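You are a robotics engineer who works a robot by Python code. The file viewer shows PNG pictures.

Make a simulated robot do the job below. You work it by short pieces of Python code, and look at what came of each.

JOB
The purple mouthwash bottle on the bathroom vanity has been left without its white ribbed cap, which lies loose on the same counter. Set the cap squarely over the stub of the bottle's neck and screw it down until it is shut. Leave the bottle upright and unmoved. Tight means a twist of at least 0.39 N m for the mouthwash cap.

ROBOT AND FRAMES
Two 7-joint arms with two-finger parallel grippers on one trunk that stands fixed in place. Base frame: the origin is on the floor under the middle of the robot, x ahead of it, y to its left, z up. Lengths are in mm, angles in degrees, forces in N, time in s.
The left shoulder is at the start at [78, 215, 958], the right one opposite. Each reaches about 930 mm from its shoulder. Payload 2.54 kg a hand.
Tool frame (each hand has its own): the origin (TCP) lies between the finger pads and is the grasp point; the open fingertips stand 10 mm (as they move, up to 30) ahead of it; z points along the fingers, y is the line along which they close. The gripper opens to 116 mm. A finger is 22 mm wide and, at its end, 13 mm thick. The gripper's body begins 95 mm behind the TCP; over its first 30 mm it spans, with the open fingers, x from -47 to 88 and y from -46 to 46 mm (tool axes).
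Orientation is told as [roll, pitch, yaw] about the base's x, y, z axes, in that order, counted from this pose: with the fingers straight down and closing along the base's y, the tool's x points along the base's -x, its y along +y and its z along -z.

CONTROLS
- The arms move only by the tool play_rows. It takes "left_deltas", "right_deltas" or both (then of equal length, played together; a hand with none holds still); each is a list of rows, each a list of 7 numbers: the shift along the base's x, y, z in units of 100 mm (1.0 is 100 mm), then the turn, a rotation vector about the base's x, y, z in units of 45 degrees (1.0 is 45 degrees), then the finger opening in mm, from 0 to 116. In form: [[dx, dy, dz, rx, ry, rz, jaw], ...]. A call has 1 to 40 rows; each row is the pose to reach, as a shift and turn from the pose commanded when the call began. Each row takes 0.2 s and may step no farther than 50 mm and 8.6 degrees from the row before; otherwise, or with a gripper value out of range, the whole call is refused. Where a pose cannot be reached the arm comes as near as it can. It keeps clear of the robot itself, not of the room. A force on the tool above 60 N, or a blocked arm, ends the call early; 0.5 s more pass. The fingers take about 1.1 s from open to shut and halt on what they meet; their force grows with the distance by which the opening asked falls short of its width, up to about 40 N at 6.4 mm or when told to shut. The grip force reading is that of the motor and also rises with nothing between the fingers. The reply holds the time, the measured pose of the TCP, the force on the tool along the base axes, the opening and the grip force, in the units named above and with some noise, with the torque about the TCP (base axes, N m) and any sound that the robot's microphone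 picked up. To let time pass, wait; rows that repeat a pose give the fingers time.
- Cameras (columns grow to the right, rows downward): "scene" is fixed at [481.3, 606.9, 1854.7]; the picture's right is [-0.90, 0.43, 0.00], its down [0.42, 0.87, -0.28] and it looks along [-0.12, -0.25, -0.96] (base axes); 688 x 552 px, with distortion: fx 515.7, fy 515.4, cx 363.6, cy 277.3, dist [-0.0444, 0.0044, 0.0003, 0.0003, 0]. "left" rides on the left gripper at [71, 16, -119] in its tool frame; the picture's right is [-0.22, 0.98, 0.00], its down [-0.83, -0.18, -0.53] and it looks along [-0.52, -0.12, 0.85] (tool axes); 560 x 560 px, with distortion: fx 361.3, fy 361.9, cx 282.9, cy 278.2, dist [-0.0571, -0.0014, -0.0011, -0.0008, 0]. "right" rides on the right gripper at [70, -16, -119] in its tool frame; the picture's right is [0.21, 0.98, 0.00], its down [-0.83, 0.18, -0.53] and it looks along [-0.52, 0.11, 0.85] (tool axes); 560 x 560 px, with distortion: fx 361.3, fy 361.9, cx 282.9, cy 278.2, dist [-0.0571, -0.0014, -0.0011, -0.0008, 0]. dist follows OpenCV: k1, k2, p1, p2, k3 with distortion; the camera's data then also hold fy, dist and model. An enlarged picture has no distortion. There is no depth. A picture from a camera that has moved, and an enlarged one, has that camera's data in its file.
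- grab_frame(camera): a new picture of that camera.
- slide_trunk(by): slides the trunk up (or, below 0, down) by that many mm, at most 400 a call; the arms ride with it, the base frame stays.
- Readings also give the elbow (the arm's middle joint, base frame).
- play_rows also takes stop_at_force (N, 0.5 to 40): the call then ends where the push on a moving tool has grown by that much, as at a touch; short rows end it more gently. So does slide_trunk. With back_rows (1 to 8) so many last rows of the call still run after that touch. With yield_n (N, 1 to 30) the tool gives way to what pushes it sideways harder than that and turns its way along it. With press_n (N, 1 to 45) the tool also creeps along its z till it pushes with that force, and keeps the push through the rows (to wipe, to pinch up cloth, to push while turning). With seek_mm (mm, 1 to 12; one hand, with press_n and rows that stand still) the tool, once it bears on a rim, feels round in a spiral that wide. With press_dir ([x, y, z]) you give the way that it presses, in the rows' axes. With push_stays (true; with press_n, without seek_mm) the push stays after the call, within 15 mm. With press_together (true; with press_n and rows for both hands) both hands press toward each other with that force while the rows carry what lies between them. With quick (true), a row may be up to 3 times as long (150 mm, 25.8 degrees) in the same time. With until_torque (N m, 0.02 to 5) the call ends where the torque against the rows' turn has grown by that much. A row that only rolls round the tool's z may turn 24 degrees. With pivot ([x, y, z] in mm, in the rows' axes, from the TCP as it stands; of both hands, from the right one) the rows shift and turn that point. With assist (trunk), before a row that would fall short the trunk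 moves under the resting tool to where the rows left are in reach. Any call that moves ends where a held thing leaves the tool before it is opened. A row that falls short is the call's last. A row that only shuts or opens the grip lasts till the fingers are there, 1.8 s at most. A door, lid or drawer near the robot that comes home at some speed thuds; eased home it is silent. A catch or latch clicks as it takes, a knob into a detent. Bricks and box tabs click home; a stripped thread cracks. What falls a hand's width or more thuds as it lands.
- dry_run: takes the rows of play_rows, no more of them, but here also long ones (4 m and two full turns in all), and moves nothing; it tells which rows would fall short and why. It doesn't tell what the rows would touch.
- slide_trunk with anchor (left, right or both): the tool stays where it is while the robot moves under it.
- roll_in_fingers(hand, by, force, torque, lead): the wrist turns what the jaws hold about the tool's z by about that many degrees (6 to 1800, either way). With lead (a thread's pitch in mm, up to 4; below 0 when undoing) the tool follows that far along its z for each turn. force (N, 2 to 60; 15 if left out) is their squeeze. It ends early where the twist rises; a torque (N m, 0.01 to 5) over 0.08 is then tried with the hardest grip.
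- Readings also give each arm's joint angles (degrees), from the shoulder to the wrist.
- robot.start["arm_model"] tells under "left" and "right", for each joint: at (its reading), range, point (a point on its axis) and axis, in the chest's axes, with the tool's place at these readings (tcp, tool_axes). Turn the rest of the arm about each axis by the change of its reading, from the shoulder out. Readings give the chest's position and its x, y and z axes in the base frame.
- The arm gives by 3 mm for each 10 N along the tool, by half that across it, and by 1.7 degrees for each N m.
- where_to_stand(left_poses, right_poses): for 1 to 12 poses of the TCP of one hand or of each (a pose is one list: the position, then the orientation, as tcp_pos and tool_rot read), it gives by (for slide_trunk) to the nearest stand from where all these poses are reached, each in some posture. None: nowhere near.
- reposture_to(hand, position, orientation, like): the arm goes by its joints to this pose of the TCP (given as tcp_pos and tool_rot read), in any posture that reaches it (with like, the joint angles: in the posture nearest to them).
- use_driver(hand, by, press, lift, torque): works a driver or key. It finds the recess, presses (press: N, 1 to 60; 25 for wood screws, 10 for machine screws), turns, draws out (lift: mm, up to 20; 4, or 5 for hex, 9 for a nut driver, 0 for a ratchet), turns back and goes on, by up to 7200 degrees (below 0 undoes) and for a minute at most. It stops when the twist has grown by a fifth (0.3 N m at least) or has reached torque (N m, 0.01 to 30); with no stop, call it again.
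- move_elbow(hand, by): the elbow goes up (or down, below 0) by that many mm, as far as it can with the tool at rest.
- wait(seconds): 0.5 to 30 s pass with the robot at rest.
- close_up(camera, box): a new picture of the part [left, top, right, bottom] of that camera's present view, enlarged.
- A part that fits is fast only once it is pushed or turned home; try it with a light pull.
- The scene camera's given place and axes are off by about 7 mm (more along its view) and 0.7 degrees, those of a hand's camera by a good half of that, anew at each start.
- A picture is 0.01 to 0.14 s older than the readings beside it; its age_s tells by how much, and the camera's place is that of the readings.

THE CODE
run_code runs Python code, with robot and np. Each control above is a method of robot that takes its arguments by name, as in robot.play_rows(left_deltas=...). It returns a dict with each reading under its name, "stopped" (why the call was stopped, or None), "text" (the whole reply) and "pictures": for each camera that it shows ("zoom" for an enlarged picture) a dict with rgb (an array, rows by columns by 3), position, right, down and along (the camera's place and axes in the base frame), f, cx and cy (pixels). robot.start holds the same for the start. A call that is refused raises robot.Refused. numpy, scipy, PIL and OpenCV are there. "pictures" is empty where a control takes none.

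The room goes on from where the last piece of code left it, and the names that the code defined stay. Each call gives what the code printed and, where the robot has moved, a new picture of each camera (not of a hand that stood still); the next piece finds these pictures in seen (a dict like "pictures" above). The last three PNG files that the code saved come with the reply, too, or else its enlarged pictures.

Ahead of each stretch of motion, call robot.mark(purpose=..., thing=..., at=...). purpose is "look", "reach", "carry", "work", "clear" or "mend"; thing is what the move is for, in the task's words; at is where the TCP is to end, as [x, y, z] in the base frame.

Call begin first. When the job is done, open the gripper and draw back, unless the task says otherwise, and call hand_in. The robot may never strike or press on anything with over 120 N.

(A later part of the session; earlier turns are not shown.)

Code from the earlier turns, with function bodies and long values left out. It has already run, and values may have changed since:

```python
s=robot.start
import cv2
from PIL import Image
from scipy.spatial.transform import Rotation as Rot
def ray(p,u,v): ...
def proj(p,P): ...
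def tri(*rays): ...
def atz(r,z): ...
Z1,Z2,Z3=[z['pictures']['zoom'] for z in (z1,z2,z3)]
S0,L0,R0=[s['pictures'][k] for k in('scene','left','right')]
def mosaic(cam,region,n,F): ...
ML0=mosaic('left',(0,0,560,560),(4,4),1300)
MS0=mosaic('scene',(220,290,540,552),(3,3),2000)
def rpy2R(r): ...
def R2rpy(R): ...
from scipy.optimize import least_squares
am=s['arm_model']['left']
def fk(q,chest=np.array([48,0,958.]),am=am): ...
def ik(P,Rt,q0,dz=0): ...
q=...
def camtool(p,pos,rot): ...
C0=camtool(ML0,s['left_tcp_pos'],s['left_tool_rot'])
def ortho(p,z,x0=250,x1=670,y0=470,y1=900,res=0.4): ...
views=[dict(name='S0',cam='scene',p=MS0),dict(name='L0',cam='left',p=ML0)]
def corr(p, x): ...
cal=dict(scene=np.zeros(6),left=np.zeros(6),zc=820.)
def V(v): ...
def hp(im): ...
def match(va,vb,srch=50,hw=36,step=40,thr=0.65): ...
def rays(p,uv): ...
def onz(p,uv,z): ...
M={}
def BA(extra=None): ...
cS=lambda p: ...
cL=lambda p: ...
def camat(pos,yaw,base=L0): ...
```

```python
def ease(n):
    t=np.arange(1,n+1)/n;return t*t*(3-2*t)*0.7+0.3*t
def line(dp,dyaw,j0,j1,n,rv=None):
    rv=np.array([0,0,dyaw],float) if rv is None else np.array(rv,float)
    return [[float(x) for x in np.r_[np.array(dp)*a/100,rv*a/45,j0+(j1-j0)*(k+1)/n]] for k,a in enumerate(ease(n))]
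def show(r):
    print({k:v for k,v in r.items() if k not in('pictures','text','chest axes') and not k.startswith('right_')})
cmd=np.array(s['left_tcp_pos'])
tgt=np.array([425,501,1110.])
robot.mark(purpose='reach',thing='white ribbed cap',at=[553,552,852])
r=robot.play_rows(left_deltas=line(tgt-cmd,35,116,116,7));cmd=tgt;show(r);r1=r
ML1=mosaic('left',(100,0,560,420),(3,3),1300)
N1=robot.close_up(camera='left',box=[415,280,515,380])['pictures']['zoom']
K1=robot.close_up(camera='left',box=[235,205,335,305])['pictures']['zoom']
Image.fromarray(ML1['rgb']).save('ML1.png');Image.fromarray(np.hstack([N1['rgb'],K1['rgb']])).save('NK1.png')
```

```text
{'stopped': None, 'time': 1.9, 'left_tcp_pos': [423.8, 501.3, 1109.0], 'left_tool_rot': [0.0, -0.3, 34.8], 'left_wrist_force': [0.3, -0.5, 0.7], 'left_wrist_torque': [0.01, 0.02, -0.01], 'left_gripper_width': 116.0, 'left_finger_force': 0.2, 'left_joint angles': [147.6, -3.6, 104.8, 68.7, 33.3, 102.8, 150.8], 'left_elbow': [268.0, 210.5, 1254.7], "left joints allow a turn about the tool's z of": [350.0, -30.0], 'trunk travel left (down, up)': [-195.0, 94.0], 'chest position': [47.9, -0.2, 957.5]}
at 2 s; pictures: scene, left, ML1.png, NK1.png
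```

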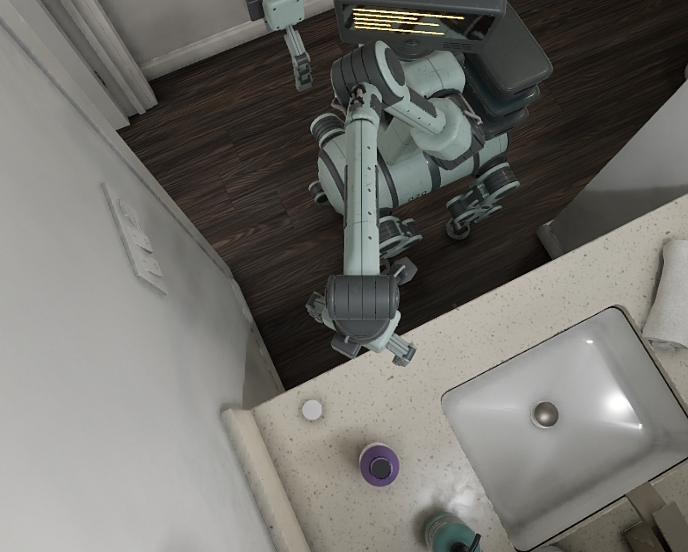

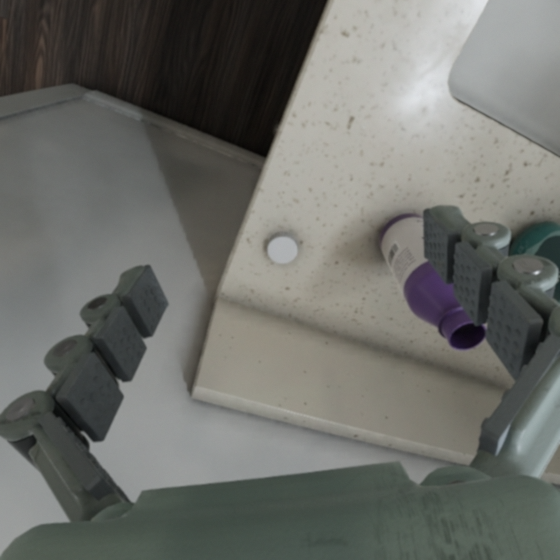

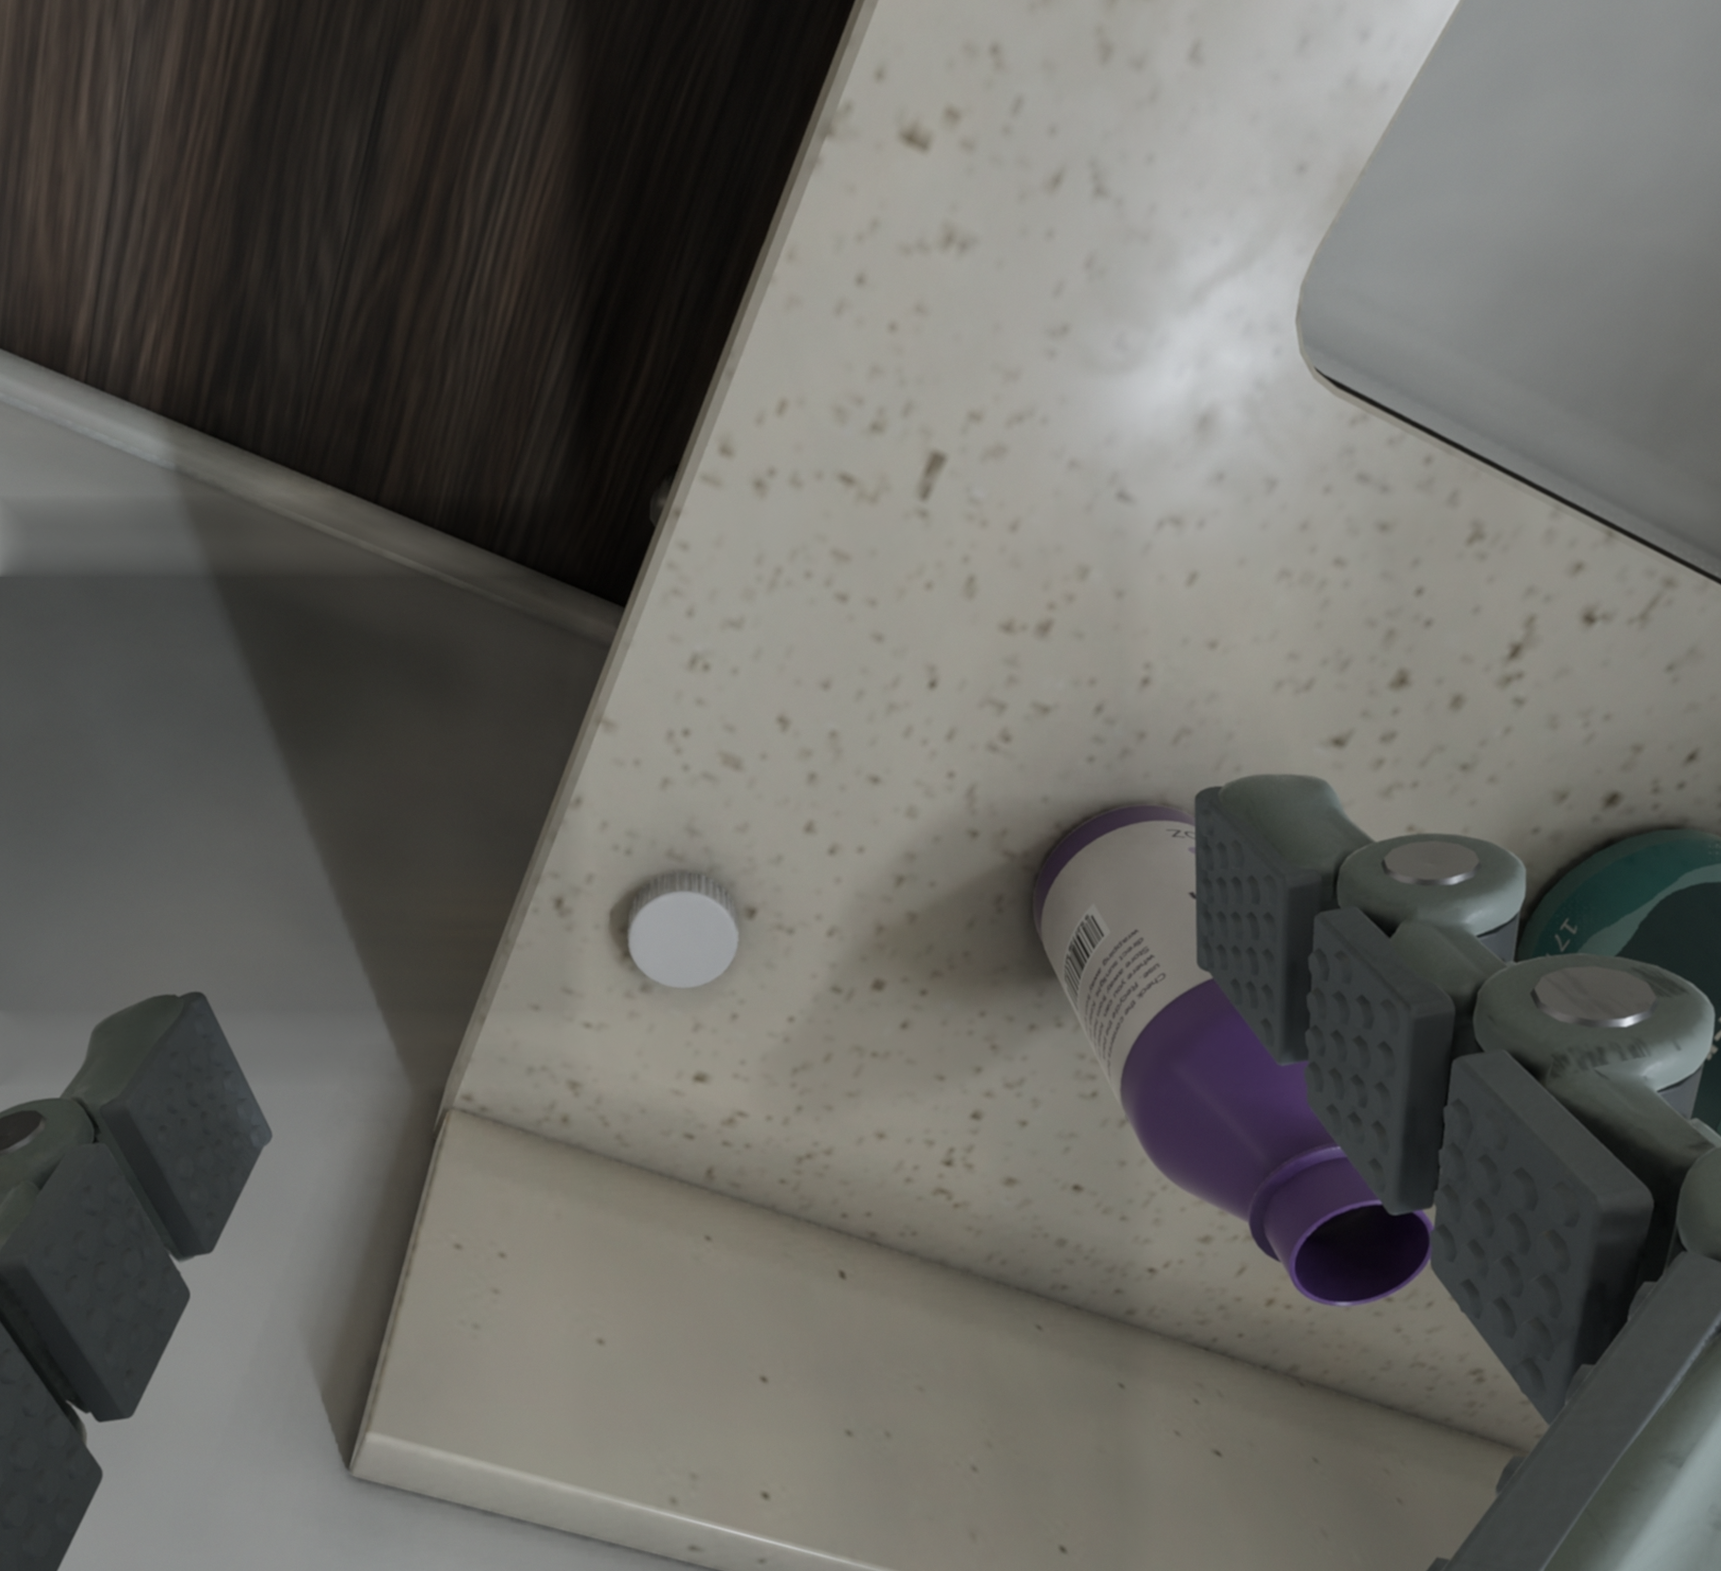

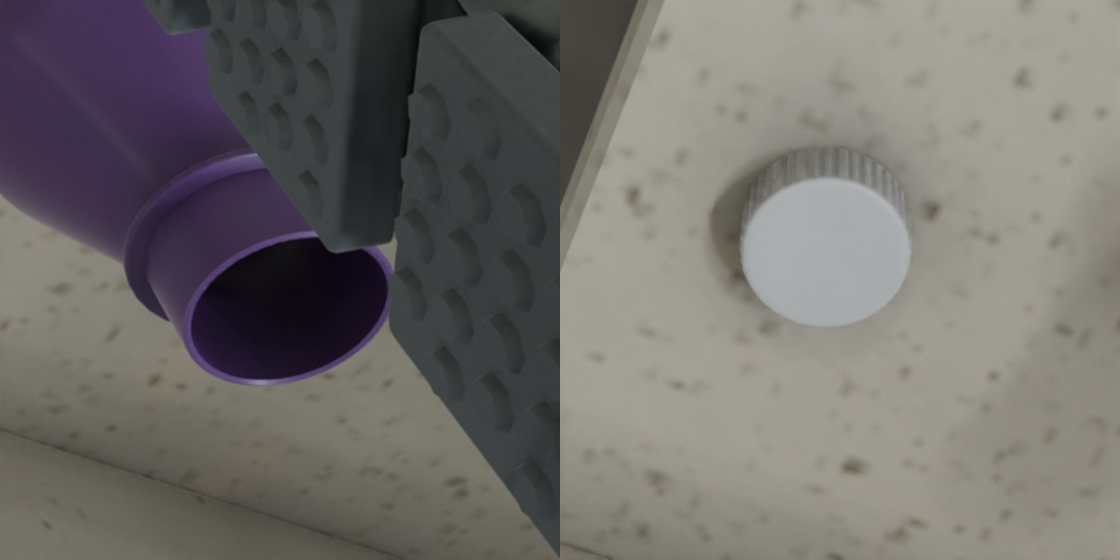

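```python
views.append(dict(name='L1',cam='left',p=ML1))
M[(0,2)]=match(views[0],views[2]);M[(1,2)]=match(views[1],views[2]);BA()
for k in M: M[k]=match(views[k[0]],views[k[1]],srch=6)
BA()
def like(z,i):
    o=dict(z);v=V(views[i])
    for k in('position','right','down','along'):o[k]=v[k]
    return o
print('cap top',tri(ray(like(Z1,0),160,116),ray(like(Z3,1),271,275),ray(like(K1,2),266,252)))
print('neck top',tri(ray(like(Z1,0),426,347),ray(like(N1,2),290,309)))
def circ(c,r,n=72):
    a=np.linspace(0,2*np.pi,n,endpoint=False);return np.array(c)+np.c_[r*np.cos(a),r*np.sin(a),0*a]
def fitcirc(obs,x0):
    def f(x): return np.concatenate([np.linalg.norm(onz(p,uv,x[2])[:,:2]-x[:2],axis=1)-x[3] for p,uv in obs])
    r=least_squares(f,x0);return r.x,np.abs(r.fun).max()
def neckfit(): return fitcirc([(like(Z1,0),[(384,347),(426,305),(468,347),(426,389)]),(like(Z2,1),[(461,370),(420,344),(385,355),(450,398)]),(like(N1,2),[(186,329),(257,386),(394,284),(305,232),(230,259),(350,355),(205,368)])],[482,690,1009,18])
def capfit(): return fitcirc([(like(Z1,0),[(121.5,116),(160,77),(199,116),(160,155)]),(like(Z3,1),[(206,280),(276,218),(336,268),(266,332)]),(like(K1,2),[(181,255),(268,177),(351,250),(265,326)])],[553,552,838,20])
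print(neckfit(),capfit())
```

```text
{'scene': array([ 5.55,  0.13,  5.18, -0.47,  0.54,  0.01]), 'left': array([-3.6 , -3.2 , -6.71, -0.25,  0.12, -0.18]), 'zc': np.float64(823.3458025692304)} sd [1.12 1.39 3.09 0.05 0.09 0.24 0.57 1.72 2.67 0.02 0.13 0.21 3.25]
S0 [ 0.  0.  0. -0.  0.  0.]
L0 [ 0.02 -0.04  0.02  0.02  0.03  0.02]
L1 [-0.04  0.03 -0.03 -0.02 -0.03 -0.02]
0 1 227 0.049
0 2 237 0.052
1 2 201 0.042
{'scene': array([ 5.2 ,  0.16,  5.25, -0.47,  0.56, -0.  ]), 'left': array([-3.58, -3.19, -6.71, -0.24,  0.12, -0.19]), 'zc': np.float64(823.3706212537128)} sd [1.13 1.4  3.09 0.05 0.09 0.24 0.57 1.72 2.67 0.02 0.13 0.21 3.25]
S0 [ 0.  0.  0. -0.  0. -0.]
L0 [ 0.02 -0.04  0.02  0.02  0.03  0.02]
L1 [-0.04  0.03 -0.03 -0.02 -0.03 -0.02]
0 1 224 0.052
0 2 229 0.047
1 2 200 0.039
cap top (array([546.85, 551.21, 838.59]), [0.16, 0.17, 0.22])
neck top (array([ 476.04,  688.23, 1011.06]), [0.11, 0.11])
(array([ 476.04,  688.1 , 1011.1 ,   15.92]), np.float64(0.8434336739628883)) (array([546.68, 551.13, 839.42,  18.77]), np.float64(0.5250205055571513))
at 2 s; pictures: none, as the robot has not moved
```

```python
C1=camtool(V(views[2]),r1['left_tcp_pos'],r1['left_tool_rot'])
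def onplane(p,uv,ax,val):
    o,d=ray(p,*uv);return o+d*(val-o[ax])/d[ax]
for uv,x in(((1196,790),11),((1197,965),-11),((203,990),11),((273,1136),-11)): print(onplane(C1,uv,0,x),onplane(C1,uv,2,10))
tgt=np.array([547.5,551,895.])
dp=tgt-cmd;n=9
rows=[]
for k,a in enumerate(ease(n)):
    h=1-(1-a)**1.6
    rows.append([dp[0]*h/100,dp[1]*h/100,dp[2]*a/100,0,0,0,116-(116-54)*min(1,(k+1)/6)])
r=robot.play_rows(left_deltas=rows);cmd=tgt;show(r);r2=r
ML2=mosaic('left',(100,0,560,420),(3,3),1300)
Image.fromarray(ML2['rgb']).save('ML2.png')
```

```text
[11.   60.82 16.22] [13.94 58.82 10.  ]
[-11.    60.23  14.27] [-8.27 58.85 10.  ]
[ 11.   -59.12  14.23] [ 13.03 -56.83  10.  ]
[-11.   -58.43  12.98] [ -9.08 -56.81  10.  ]
{'stopped': None, 'time': 4.1, 'left_tcp_pos': [548.2, 552.6, 894.8], 'left_tool_rot': [0.3, 0.0, 35.0], 'left_wrist_force': [-0.5, 0.6, 0.3], 'left_wrist_torque': [-0.02, -0.02, 0.01], 'left_gripper_width': 53.7, 'left_finger_force': 0.1, 'left_joint angles': [126.6, 5.8, 116.4, 65.1, 44.0, 82.9, 155.9], 'left_elbow': [363.3, 267.2, 1155.8], "left joints allow a turn about the tool's z of": [340.0, -20.0], 'trunk travel left (down, up)': [-195.0, 94.0], 'chest position': [48.0, -0.1, 957.2]}
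at 4 s; pictures: scene, left, ML2.png
```

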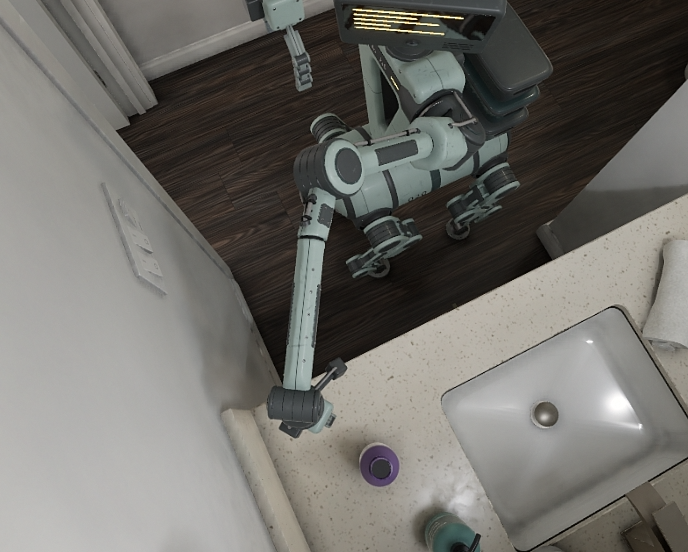

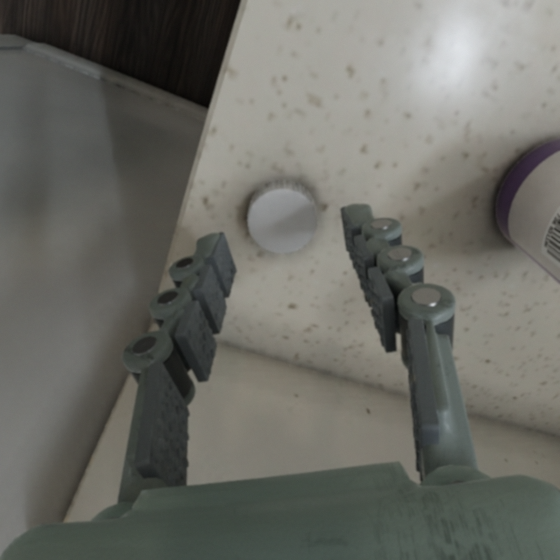

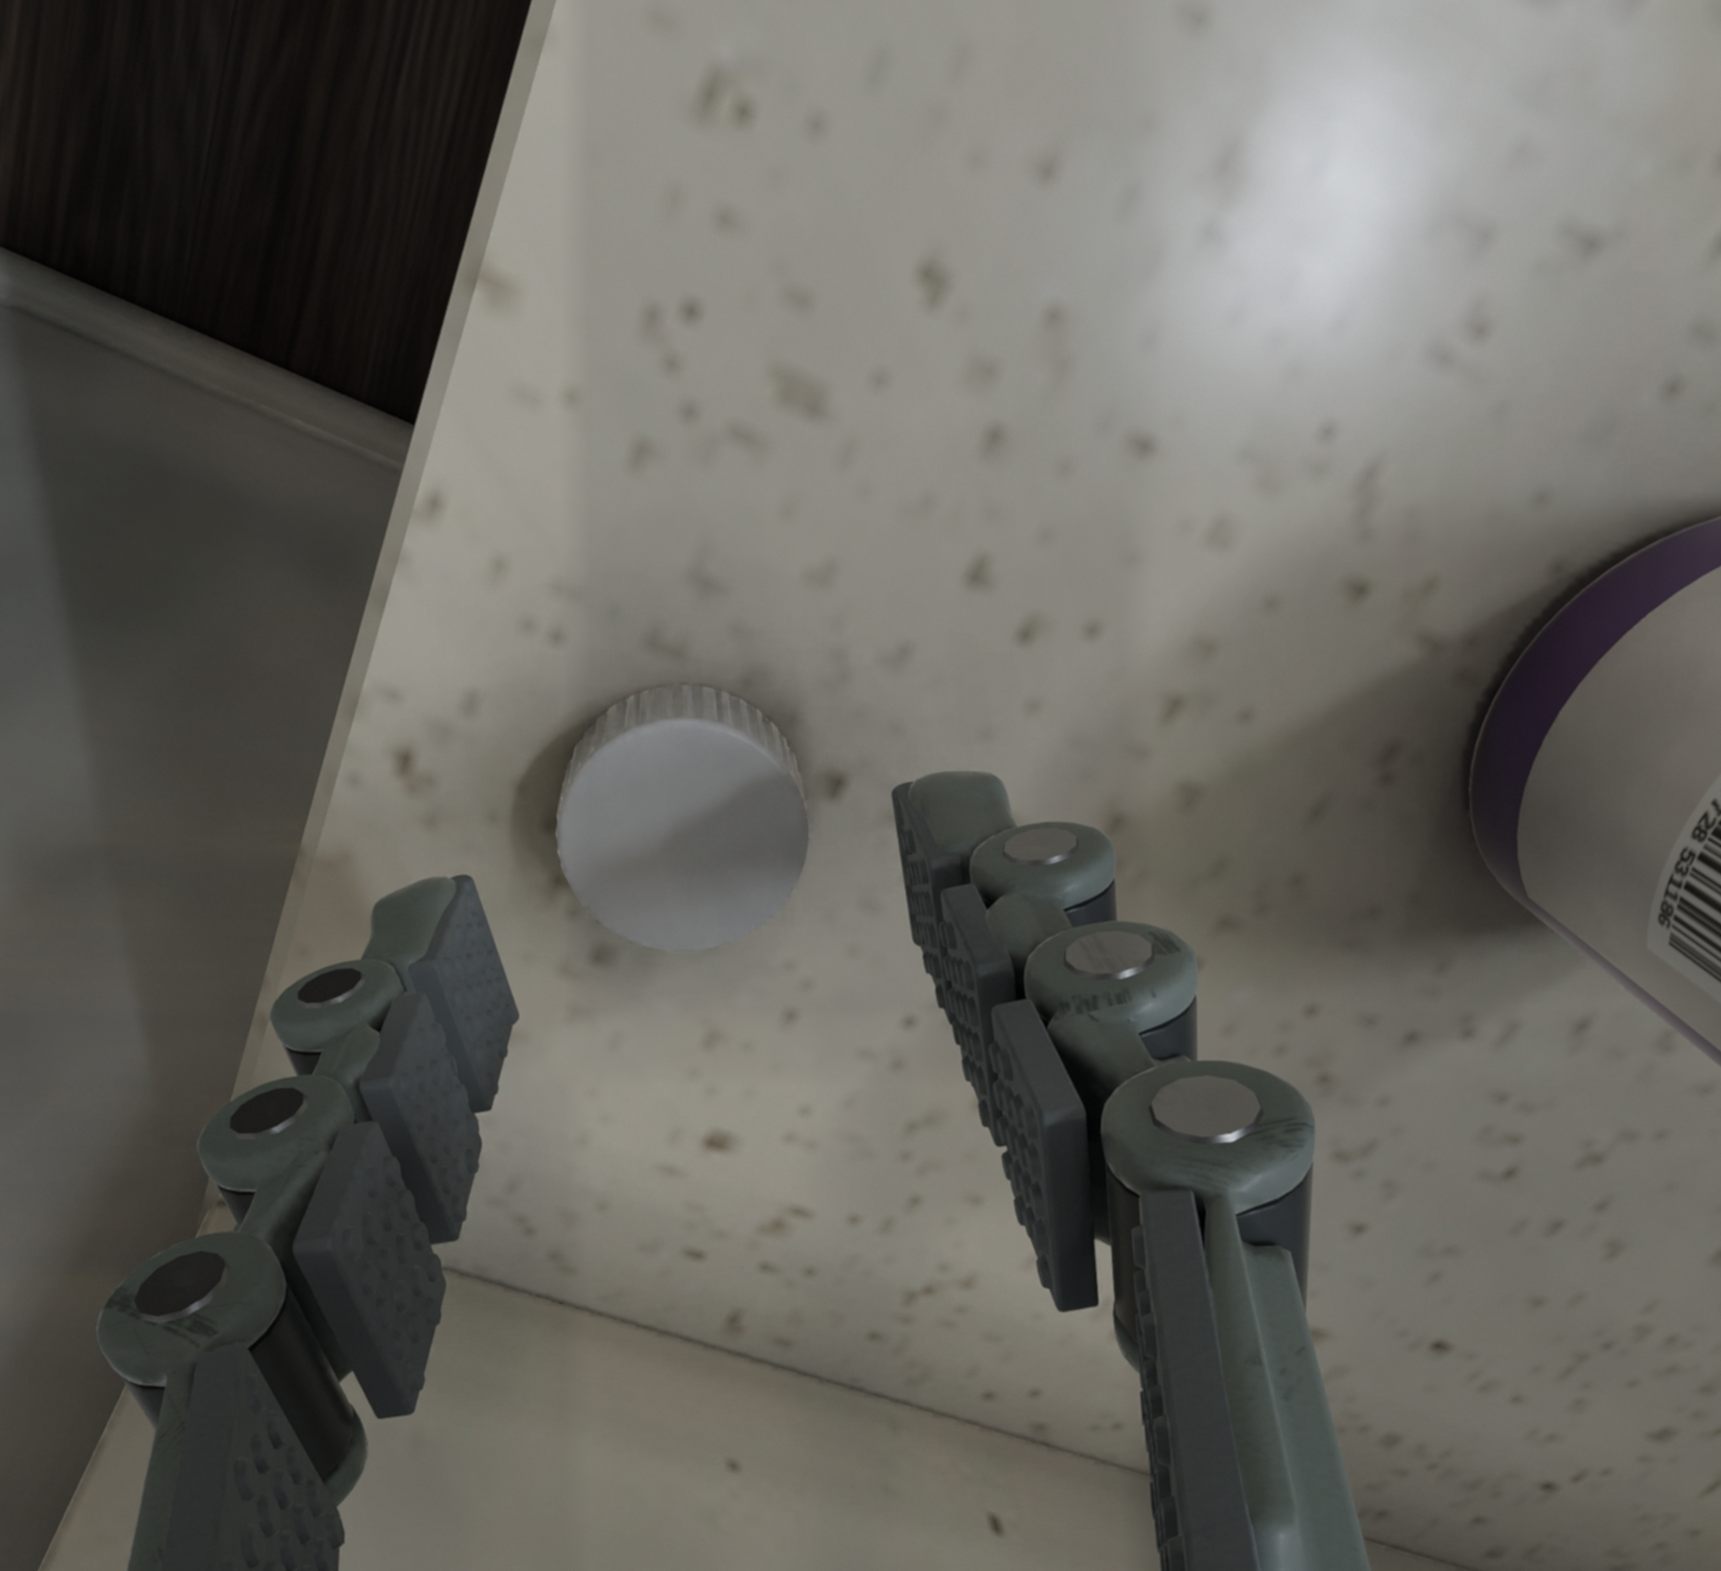

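```python
views.append(dict(name='L2',cam='left',p=ML2))
for a in (0,1,2): M[(a,3)]=match(views[a],views[3],srch=15,step=30)
BA()
Cs=[camtool(p,rr['left_tcp_pos'],rr['left_tool_rot']) for p,rr in((ML0,s),(ML1,r1),(ML2,r2),(L0,s))]
for C in Cs: print(C['position'],C['along']*100,C['right']*100)
Cn={k:np.mean([C[k] for C in Cs],0) for k in('position','right','down','along')}
def CT(p,x):
    o=dict(p);o.update(Cn);return corr(o,x)
k0=2095/1932
def sym(C,a,b):
    o,d=ray(C,*a);o2,d2=ray(C,*b);m=np.array([1,-1,1])
    return tri((o,d),(o2*m,d2*m))
def pair(C,a,b,w):
    o,d=ray(C,*a);o2,d2=ray(C,*b)
    return tri((o-[0,w/2,0],d),(o2+[0,w/2,0],d2))
Ca,Cb,Cc=CT(ML0,cal['left']),CT(ML1,cal['left']),CT(ML2,cal['left'])
for off in (18,20,22,24,26):
    print(off,'pin1',pair(Ca,np.array((1664,796))*k0,np.array((350,1045))*k0,116+off)[0],pair(Cc,(1040,845),(330,987),53.7+off)[0],'pin2',pair(Ca,np.array((1815,919))*k0,np.array((235,1197))*k0,116+off)[0],pair(Cc,(1109,955),(266,1112),53.7+off)[0])
for off in (0,1,2):
    print('tips116',pair(Cb,(1196,790),(203,990),116+off),pair(Cb,(1197,965),(273,1136),116+off))
    print('tips54',pair(Cc,(892,786),(470,875),53.7+off),pair(Cc,(914,943),(520,1018),53.7+off))
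def capfit(): return fitcirc([(like(Z1,0),[(121.5,116),(160,77),(199,116),(160,155)]),(like(Z3,1),[(206,280),(276,218),(336,268),(266,332)]),(like(K1,2),[(181,255),(268,177),(351,250),(265,326)]),(V(views[3]),[(556,835),(685,717),(809,832),(682,951)])],[553,552,838,20])
print(neckfit(),capfit())
print(onz(V(views[3]),[(685,683),(600,712),(770,718)],cal['zc']))
```

```text
{'scene': array([ 6.03, -0.18,  3.99, -0.48,  0.62,  0.55]), 'left': array([-2.52, -5.89, -6.4 , -0.25, -0.2 ,  0.24]), 'zc': np.float64(819.8210812758124)} sd [0.95 1.24 2.96 0.04 0.06 0.09 0.4  1.66 2.62 0.02 0.05 0.08 3.06]
S0 [ 0. -0.  0. -0.  0.  0.]
L0 [ 0.04  0.18 -0.33 -0.01  0.05  0.06]
L1 [-0.14  0.79  0.52 -0.05 -0.02  0.01]
L2 [ 0.09 -1.   -0.2   0.06 -0.03 -0.07]
0 1 224 0.052
0 2 229 0.046
1 2 200 0.039
0 3 123 0.072
1 3 86 0.041
2 3 124 0.055
[  70.8    16.51 -118.27] [-52.21 -11.67  84.48] [-21.54  97.65   0.18]
[  70.29   17.99 -119.77] [-52.05 -11.48  84.61] [-21.4   97.67   0.08]
[  69.72   16.12 -119.22] [-52.16 -11.54  84.54] [-21.73  97.61  -0.08]
[  70.8    16.51 -118.27] [-52.21 -11.67  84.48] [-21.54  97.65   0.18]
18 pin1 [ 19.23   1.02 -18.58] [22.16  1.89 -6.68] pin2 [ 19.67   1.24 -41.99] [ 23.09   2.12 -29.95]
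20 pin1 [ 18.34   0.79 -17.05] [20.57  1.49 -3.48] pin2 [ 18.78   1.01 -40.8 ] [ 21.53   1.72 -27.41]
22 pin1 [ 17.44   0.57 -15.51] [18.98  1.1  -0.29] pin2 [ 17.89   0.79 -39.62] [ 19.96   1.33 -24.87]
24 pin1 [ 16.55   0.34 -13.98] [17.39  0.7   2.9 ] pin2 [ 17.     0.57 -38.44] [ 18.4    0.94 -22.32]
26 pin1 [ 15.66   0.12 -12.45] [15.8  0.3  6.1] pin2 [ 16.12   0.35 -37.26] [ 16.83   0.55 -19.78]
tips116 (array([15.27,  0.49, 12.93]), [0.15, 0.15]) (array([-6.93,  0.26, 12.88]), [0.18, 0.18])
tips54 (array([16.18,  0.65, 28.77]), [0.02, 0.02]) (array([-6.12,  0.53, 29.4 ]), [0.12, 0.12])
tips116 (array([14.72,  0.35, 14.08]), [0.15, 0.15]) (array([-7.67,  0.12, 14.03]), [0.18, 0.18])
tips54 (array([15.01,  0.36, 31.57]), [0.02, 0.02]) (array([-7.7 ,  0.24, 32.2 ]), [0.13, 0.13])
tips116 (array([14.17,  0.22, 15.24]), [0.15, 0.15]) (array([-8.42, -0.01, 15.19]), [0.18, 0.18])
tips54 (array([13.83,  0.07, 34.36]), [0.02, 0.02]) (array([-9.29, -0.05, 35.  ]), [0.13, 0.13])
(array([ 477.42,  688.31, 1008.42,   15.98]), np.float64(0.8870679202459275)) (array([547.27, 549.92, 835.84,  18.86]), np.float64(0.6020142136155329))
[[529.75 542.97 819.82]
 [538.84 532.54 819.82]
 [529.86 557.19 819.82]]
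at 4 s; pictures: none, as the robot has not moved
```

```python
import inspect
Cn['position']=np.array([70.5,16.2,-119.0])
def BA(extra=None):
    def f(x):
        ps=[corr(v['p'],(x[:6] if v['cam']=='scene' else x[6:12])+x[13+6*i:19+6*i]) for i,v in enumerate(views)]
        r=[x[:6]/[5,5,8,.5,.5,.5],x[6:12]/[2.5,2.5,4,.3,.3,.3]]
        for i,v in enumerate(views): r.append(x[13+6*i:19+6*i]/(np.array([.5,.5,.5,.06,.06,.06])*(0.01 if v['cam']=='scene' else 1)))
        for (a,b),m in M.items():
            if len(m)<4: continue
            e=((onz(ps[a],m[:,:2],x[12])-onz(ps[b],m[:,2:],x[12]))[:,:2]).ravel()/0.15
            r.append(np.sign(e)*np.sqrt(2*np.log1p(e*e/2)))
        if extra: r.append(extra(x,ps))
        return np.concatenate(r)
    x0=np.r_[cal['scene'],cal['left'],cal['zc'],np.concatenate([v.get('e',np.zeros(6)) for v in views])]
    r=least_squares(f,x0);x=r.x
    cal.update(scene=x[:6],left=x[6:12],zc=x[12])
    for i,v in enumerate(views): v['e']=x[13+6*i:19+6*i]
    print(cal)
    for v in views: print(v['name'],v['e'])
def fing(x,ps):
    Cb,Cc=CT(ML1,x[6:12]),CT(ML2,x[6:12]);off=1.1
    a=(pair(Cb,(1196,790),(203,990),116+off)[0]+pair(Cb,(1197,965),(273,1136),116+off)[0])/2
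    b=(pair(Cc,(892,786),(470,875),53.7+off)[0]+pair(Cc,(914,943),(520,1018),53.7+off)[0])/2
    fing.ab=(a,b)
    return np.r_[a[:2]/0.3,b[:2]/0.3,(a[2]-10)/1.0]
BA(fing);print(fing.ab)
print(neckfit(),capfit())
for i in range(4):
    g=robot.grab_frame(camera='left');print([ (k,g[k]) for k in g if k in('time','left_tcp_pos','left_tool_rot')],g['pictures']['left']['position'])
print(ML2['position'])
def tcp_of(i):
    v=V(views[i]);C=CT(views[i]['p'],cal['left'])
    Rt=np.c_[v['right'],v['down'],v['along']]@np.c_[C['right'],C['down'],C['along']].T
    return v['position']-Rt@C['position'],R2rpy(Rt)
for i in (1,2,3):print(tcp_of(i))
```

```text
{'scene': array([ 3.91,  1.53,  0.38, -0.47,  0.57,  0.17]), 'left': array([-1.99, -0.98, -7.78, -0.24,  0.  , -0.08]), 'zc': np.float64(823.9929880166383)}
S0 [ 0.  0.  0. -0.  0.  0.]
L0 [ 0.46 -0.06 -0.29 -0.    0.06  0.07]
L1 [-0.91  0.93  0.58 -0.04 -0.02  0.01]
L2 [ 0.37 -1.11 -0.44  0.04 -0.05 -0.08]
(array([ 0.  ,  0.01, 10.33]), array([ 0.06,  0.  , 28.31]))
(array([ 479.1 ,  690.02, 1012.39,   15.97]), np.float64(0.809082069694794)) (array([549.71, 552.27, 839.99,  18.84]), np.float64(0.592463801571558))
[] [ 482.2  525.3 1014.1]
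[] [ 482.2  525.3 1014.1]
[] [ 482.2  525.3 1014.1]
[] [ 482.2  525.3 1014.1]
[ 482.2  525.3 1014.1]
(array([ 323.02,  461.55, 1224.36]), array([ 0.13, -0.06, -0.01]))
(array([ 424.18,  502.5 , 1109.71]), array([ 0.01, -0.25, 34.87]))
(array([547.58, 552.79, 894.74]), array([ 0.33,  0.04, 34.94]))
at 4 s; pictures: none, as the robot has not moved
```

```python
robot.mark(purpose='reach',thing='white ribbed cap',at=[549.7,552.3,857])
rows=line([1.8,-0.4,-37.8],0,54,48,4)
rows.append(rows[-1][:6]+[0])
r=robot.play_rows(left_deltas=rows);show(r);r3=r
ML3=mosaic('left',(100,0,560,420),(3,3),1300)
K3=robot.close_up(camera='left',box=[210,170,370,330])['pictures']['zoom']
Image.fromarray(ML3['rgb']).save('ML3.png');Image.fromarray(K3['rgb']).resize((1120,1120),Image.LANCZOS).save('K3.png')
```

```text
{'stopped': None, 'time': 6.2, 'left_tcp_pos': [550.0, 551.5, 855.8], 'left_tool_rot': [0.3, 0.0, 34.9], 'left_wrist_force': [0.1, 0.1, 0.5], 'left_wrist_torque': [-0.03, -0.02, -0.03], 'left_gripper_width': 36.8, 'left_finger_force': 39.5, 'left_joint angles': [123.7, 5.4, 117.5, 67.9, 46.4, 78.9, 154.6], 'left_elbow': [371.5, 264.5, 1141.0], "left joints allow a turn about the tool's z of": [340.0, -20.0], 'trunk travel left (down, up)': [-195.0, 94.0], 'chest position': [48.0, -0.1, 957.2]}
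at 6 s; pictures: scene, left, ML3.png, K3.png
```

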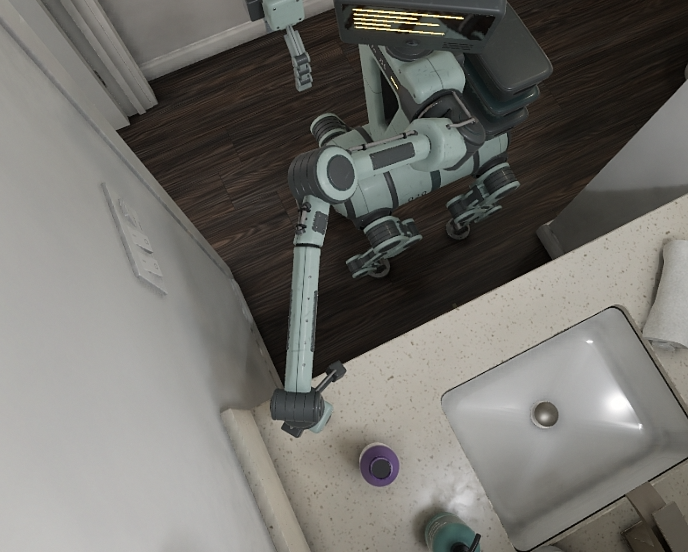

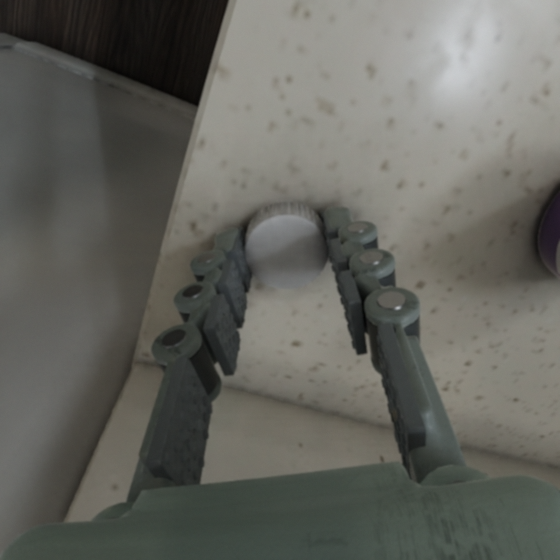

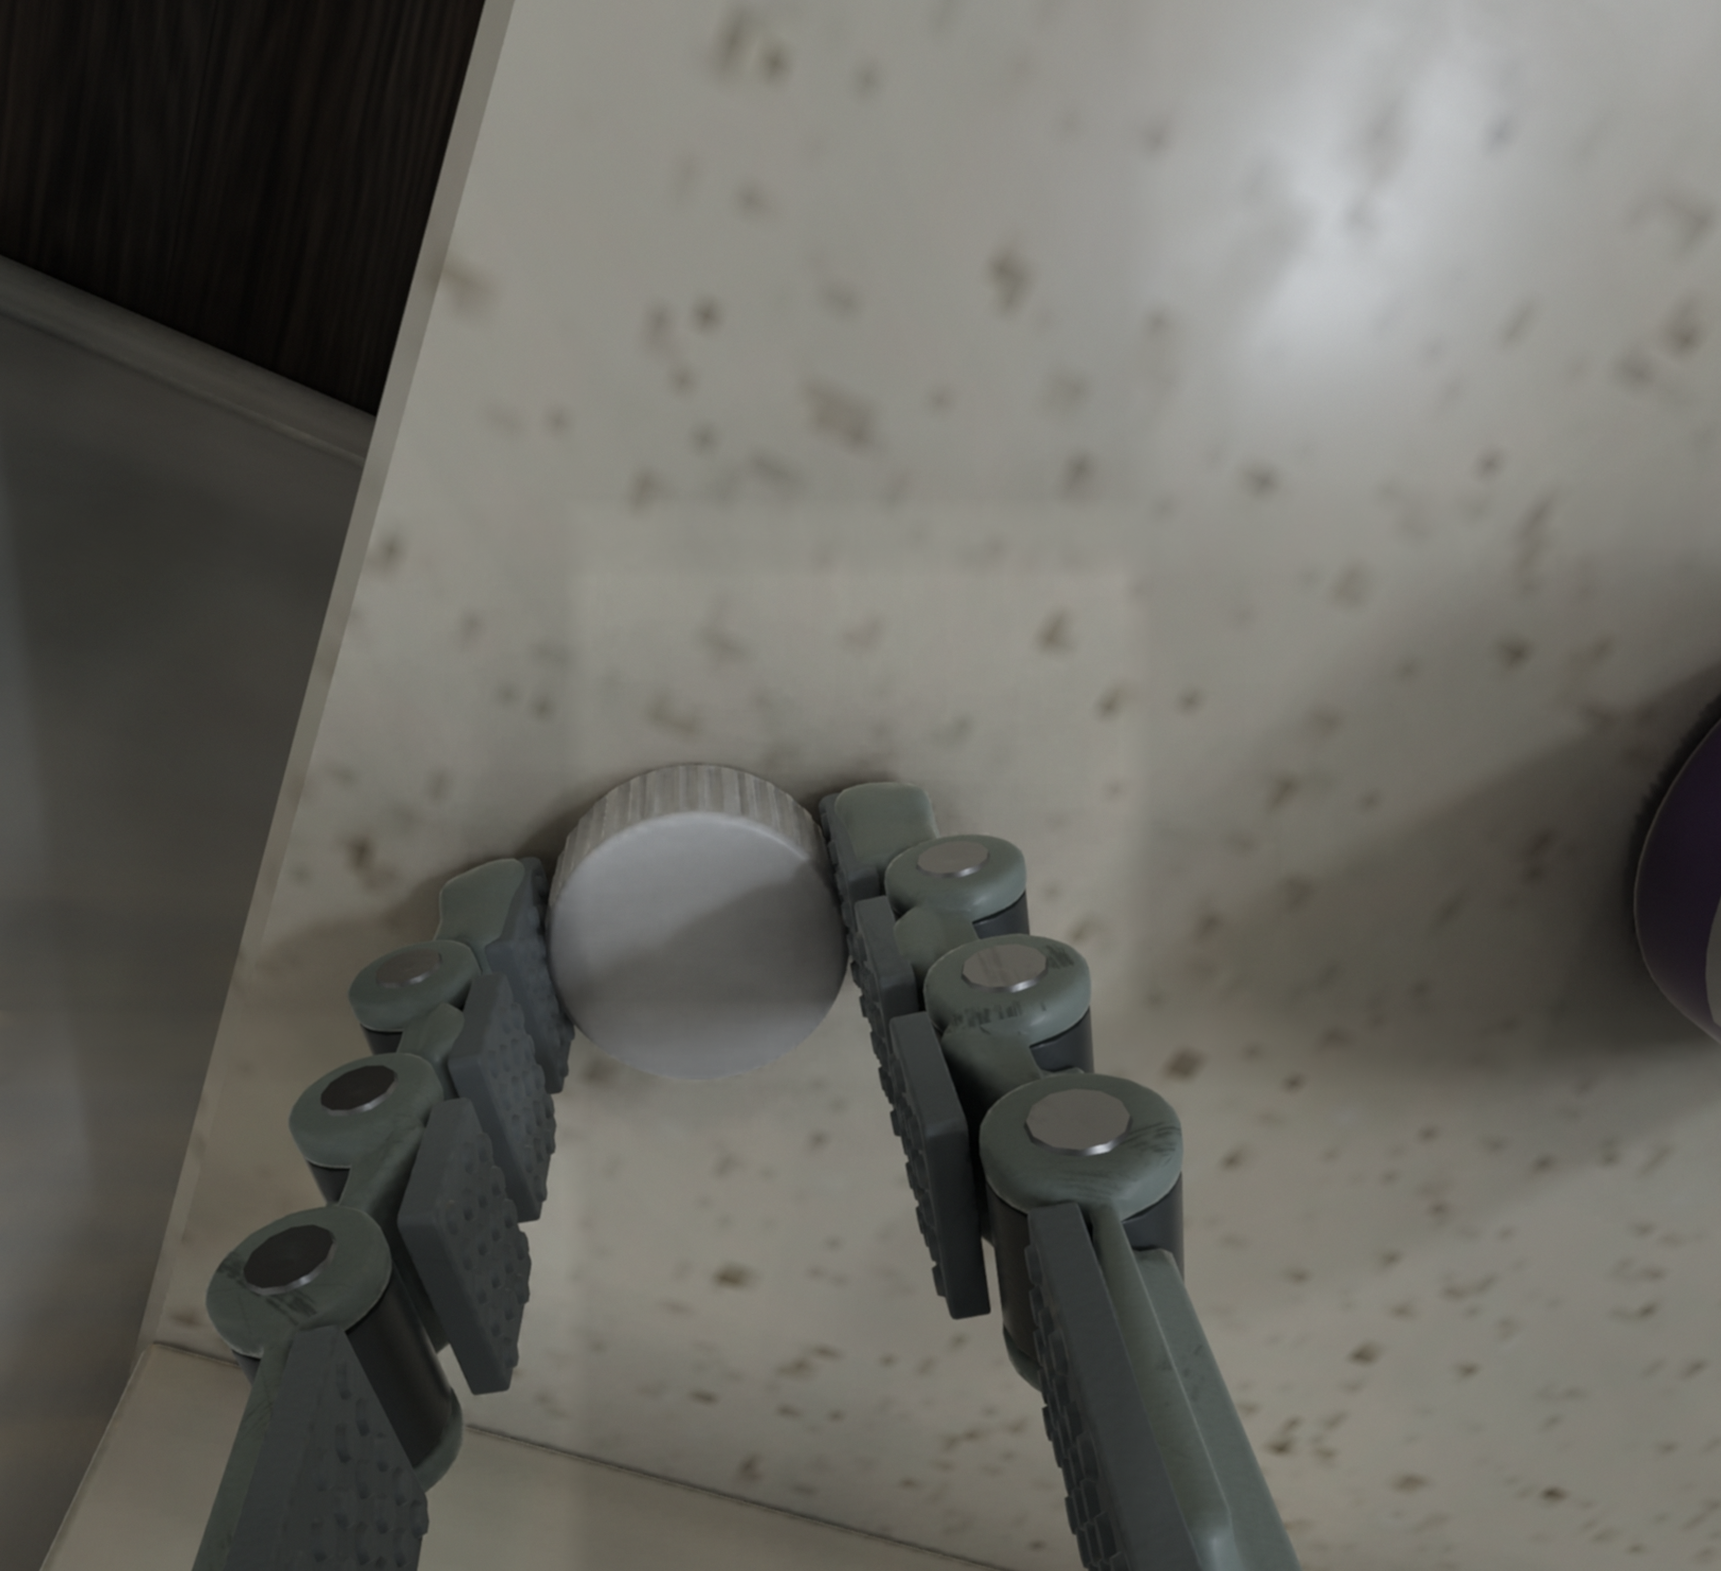

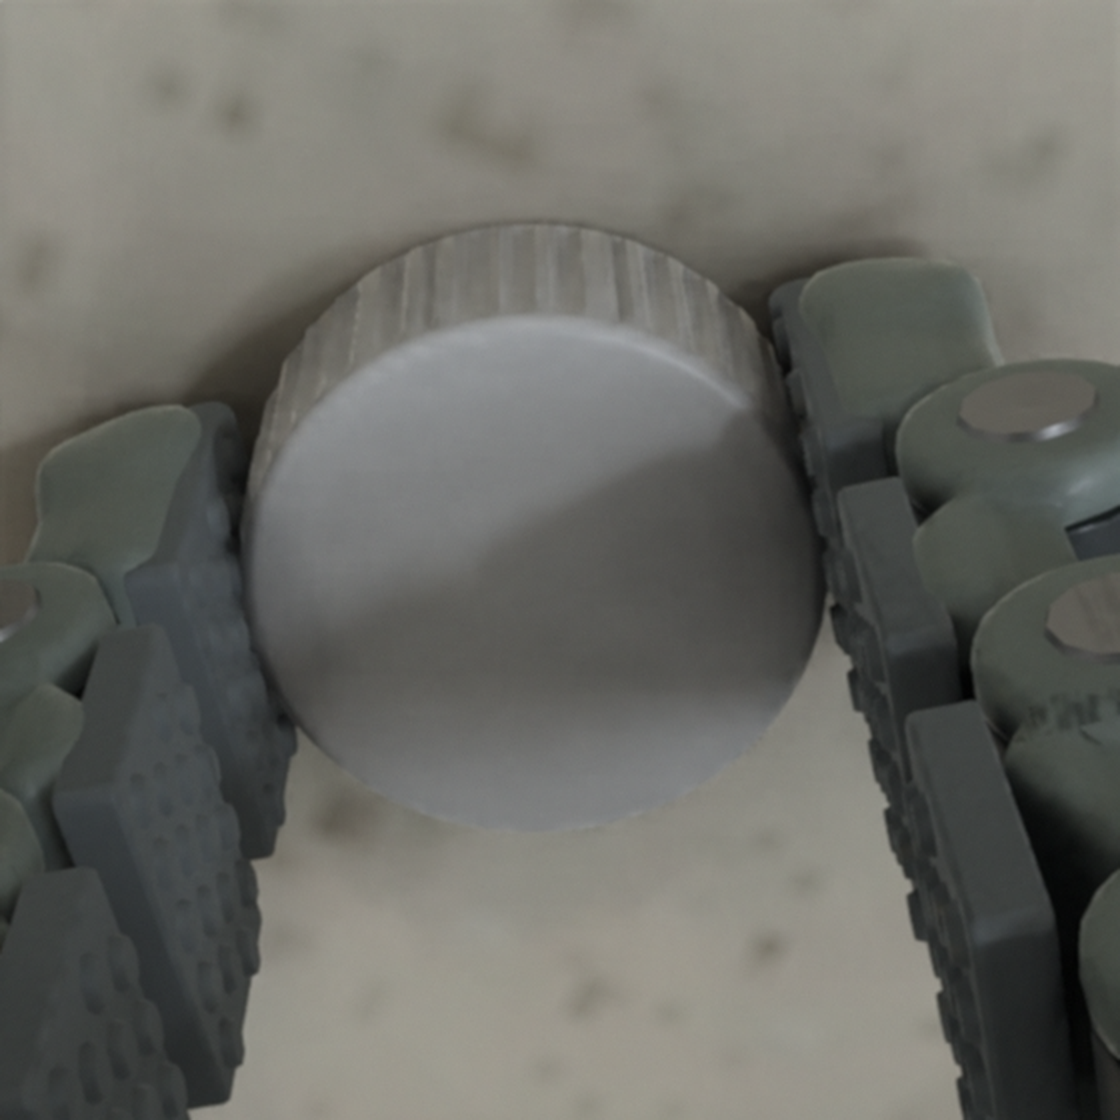

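```python
views.append(dict(name='L3',cam='left',p=ML3))
for a in (0,2,3): M[(a,4)]=match(views[a],views[4],srch=8,step=30)
BA(fing)
print(neckfit(),capfit(),tcp_of(4))
Ck=CT(K3,cal['left'])
ztop=tcp_of(4)[0][2]-capfit()[0][2];zbot=tcp_of(4)[0][2]-cal['zc']
def fit2(P):
    r=least_squares(lambda x:np.linalg.norm(P[:,:2]-x[:2],axis=1)-x[2],[*P[:,:2].mean(0),18]);return r.x,np.abs(r.fun).max()
print(ztop,zbot,fit2(onz(Ck,np.array([(243,570),(535,313),(826,585),(535,832),(330,757),(750,745),(330,387),(740,398)])/2-.25,ztop)))
print(fit2(onz(Ck,np.array([(535,222),(360,280),(700,275),(280,375),(775,355)])/2-.25,zbot)))
robot.mark(purpose='carry',thing='white ribbed cap',at=[479,690,1045])
r=robot.slide_trunk(by=88);show(r)
p=np.array(r['left_tcp_pos']);nk=neckfit()[0]
dp=np.array([nk[0],nk[1],nk[2]+zbot+16])-p
ctrl=np.array([[0,0,0],[0,0,dp[2]*0.95],[dp[0]*.2,dp[1]*.2,dp[2]*1.08],dp])
rows=[]
for a in ease(10):
    b=np.array([(1-a)**3,3*a*(1-a)**2,3*a*a*(1-a),a**3])@ctrl
    rows.append([float(x) for x in b/100]+[0,0,0,0]);print(p+b,np.linalg.norm((p+b-nk[:3])[:2]).round())
print(robot.dry_run(left_deltas=rows)['text'])
```

```text
{'scene': array([ 4.16,  1.62,  0.31, -0.47,  0.56,  0.15]), 'left': array([-2.01, -1.03, -7.79, -0.26,  0.01, -0.09]), 'zc': np.float64(823.8283382819055)}
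S0 [ 0.  0.  0. -0.  0.  0.]
L0 [ 0.44 -0.11 -0.27  0.01  0.07  0.05]
L1 [-0.87  0.89  0.64 -0.02 -0.01 -0.01]
L2 [ 0.45 -1.13 -0.34  0.06 -0.04 -0.1 ]
L3 [-0.12  0.11 -0.18 -0.05 -0.02  0.05]
(array([ 478.99,  690.12, 1012.26,   15.97]), np.float64(0.8115913661442793)) (array([549.68, 552.36, 839.83,  18.85]), np.float64(0.5962052689852477)) (array([549.68, 552.3 , 855.93]), array([ 0.32,  0.08, 35.  ]))
16.096597262191494 32.09809016588781 (array([ 0.05, -0.01, 18.63]), np.float64(0.3139475967083456))
(array([-0.4 , -0.06, 18.94]), np.float64(0.06582115186346726))
{'stopped': None, 'time': 7.8, 'left_tcp_pos': [549.7, 551.7, 943.9], 'left_tool_rot': [0.2, 0.1, 34.9], 'left_wrist_force': [0.6, -0.5, 0.1], 'left_wrist_torque': [0.02, 0.01, 0.0], 'left_gripper_width': 36.8, 'left_finger_force': 40.0, 'left_joint angles': [124.1, 5.6, 118.1, 68.0, 45.7, 78.5, 154.8], 'left_elbow': [372.5, 270.2, 1231.9], 'trunk travel left (down, up)': [-283.0, 6.0], 'chest position': [47.6, 1.2, 1045.8]}
[549.59 551.91 959.67] 155.0
[548.89 553.29 983.09] 154.0
[ 546.83  557.31 1008.29] 149.0
[ 542.61  565.57 1030.54] 140.0
[ 535.56  579.38 1047.11] 124.0
[ 525.47  599.12 1057.26] 102.0
[ 512.91  623.71 1061.83] 75.0
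[ 499.35  650.27 1062.61] 45.0
[ 487.1   674.25 1061.56] 18.0
[ 478.99  690.12 1060.36] 0.0
every row is in reach
at 8 s; pictures: scene, right, left
```

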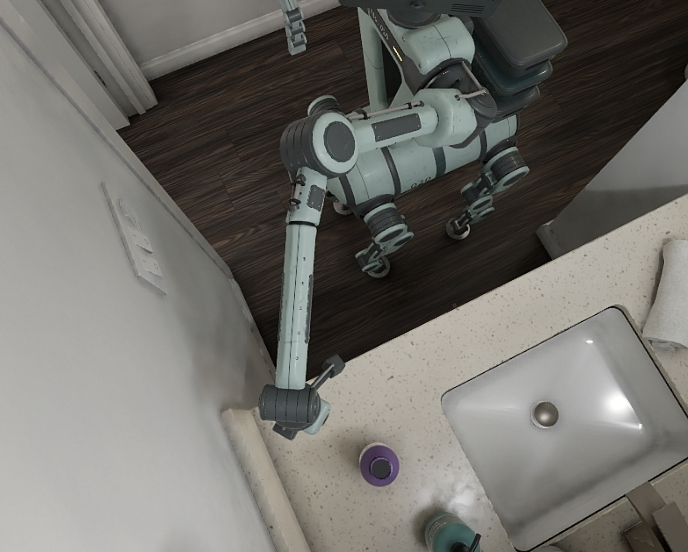

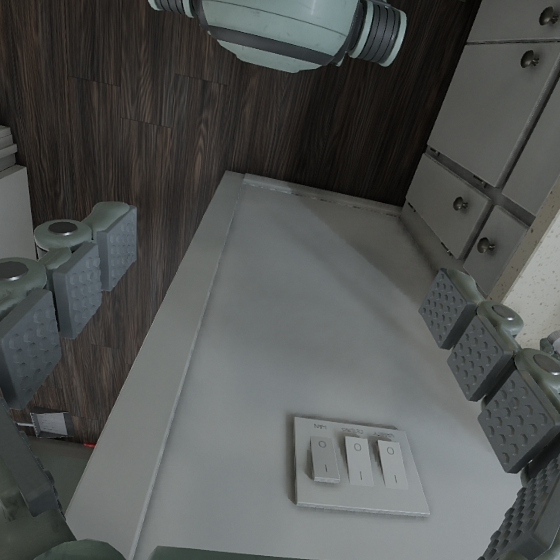

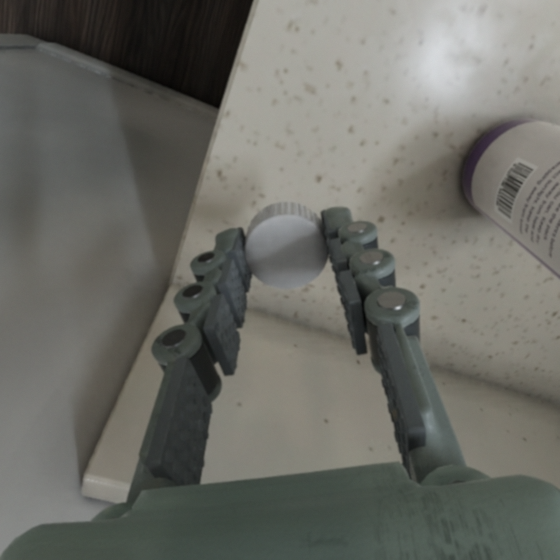

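```python
ML4=mosaic('left',(100,0,560,420),(3,3),1300)
robot.mark(purpose='carry',thing='white ribbed cap',at=[479,690,1060])
r=robot.play_rows(left_deltas=rows);show(r);r5=r
ML5=mosaic('left',(100,0,560,420),(3,3),1300)
K5=robot.close_up(camera='left',box=[210,140,370,300])['pictures']['zoom']
Image.fromarray(ML5['rgb']).save('ML5.png');Image.fromarray(K5['rgb']).resize((1120,1120),Image.LANCZOS).save('K5.png')
```

```text
{'stopped': None, 'time': 10.3, 'left_tcp_pos': [477.8, 690.2, 1060.6], 'left_tool_rot': [0.2, -0.1, 34.9], 'left_wrist_force': [0.5, -0.3, -0.7], 'left_wrist_torque': [-0.02, 0.01, -0.04], 'left_gripper_width': 36.8, 'left_finger_force': 39.5, 'left_joint angles': [129.4, 28.7, 107.8, 35.3, 40.4, 98.5, 152.7], 'left_elbow': [310.0, 397.1, 1232.4], "left joints allow a turn about the tool's z of": [330.0, -20.0], 'trunk travel left (down, up)': [-283.0, 6.0], 'chest position': [47.4, 1.0, 1045.8]}
at 10 s; pictures: scene, left, ML5.png, K5.png
```

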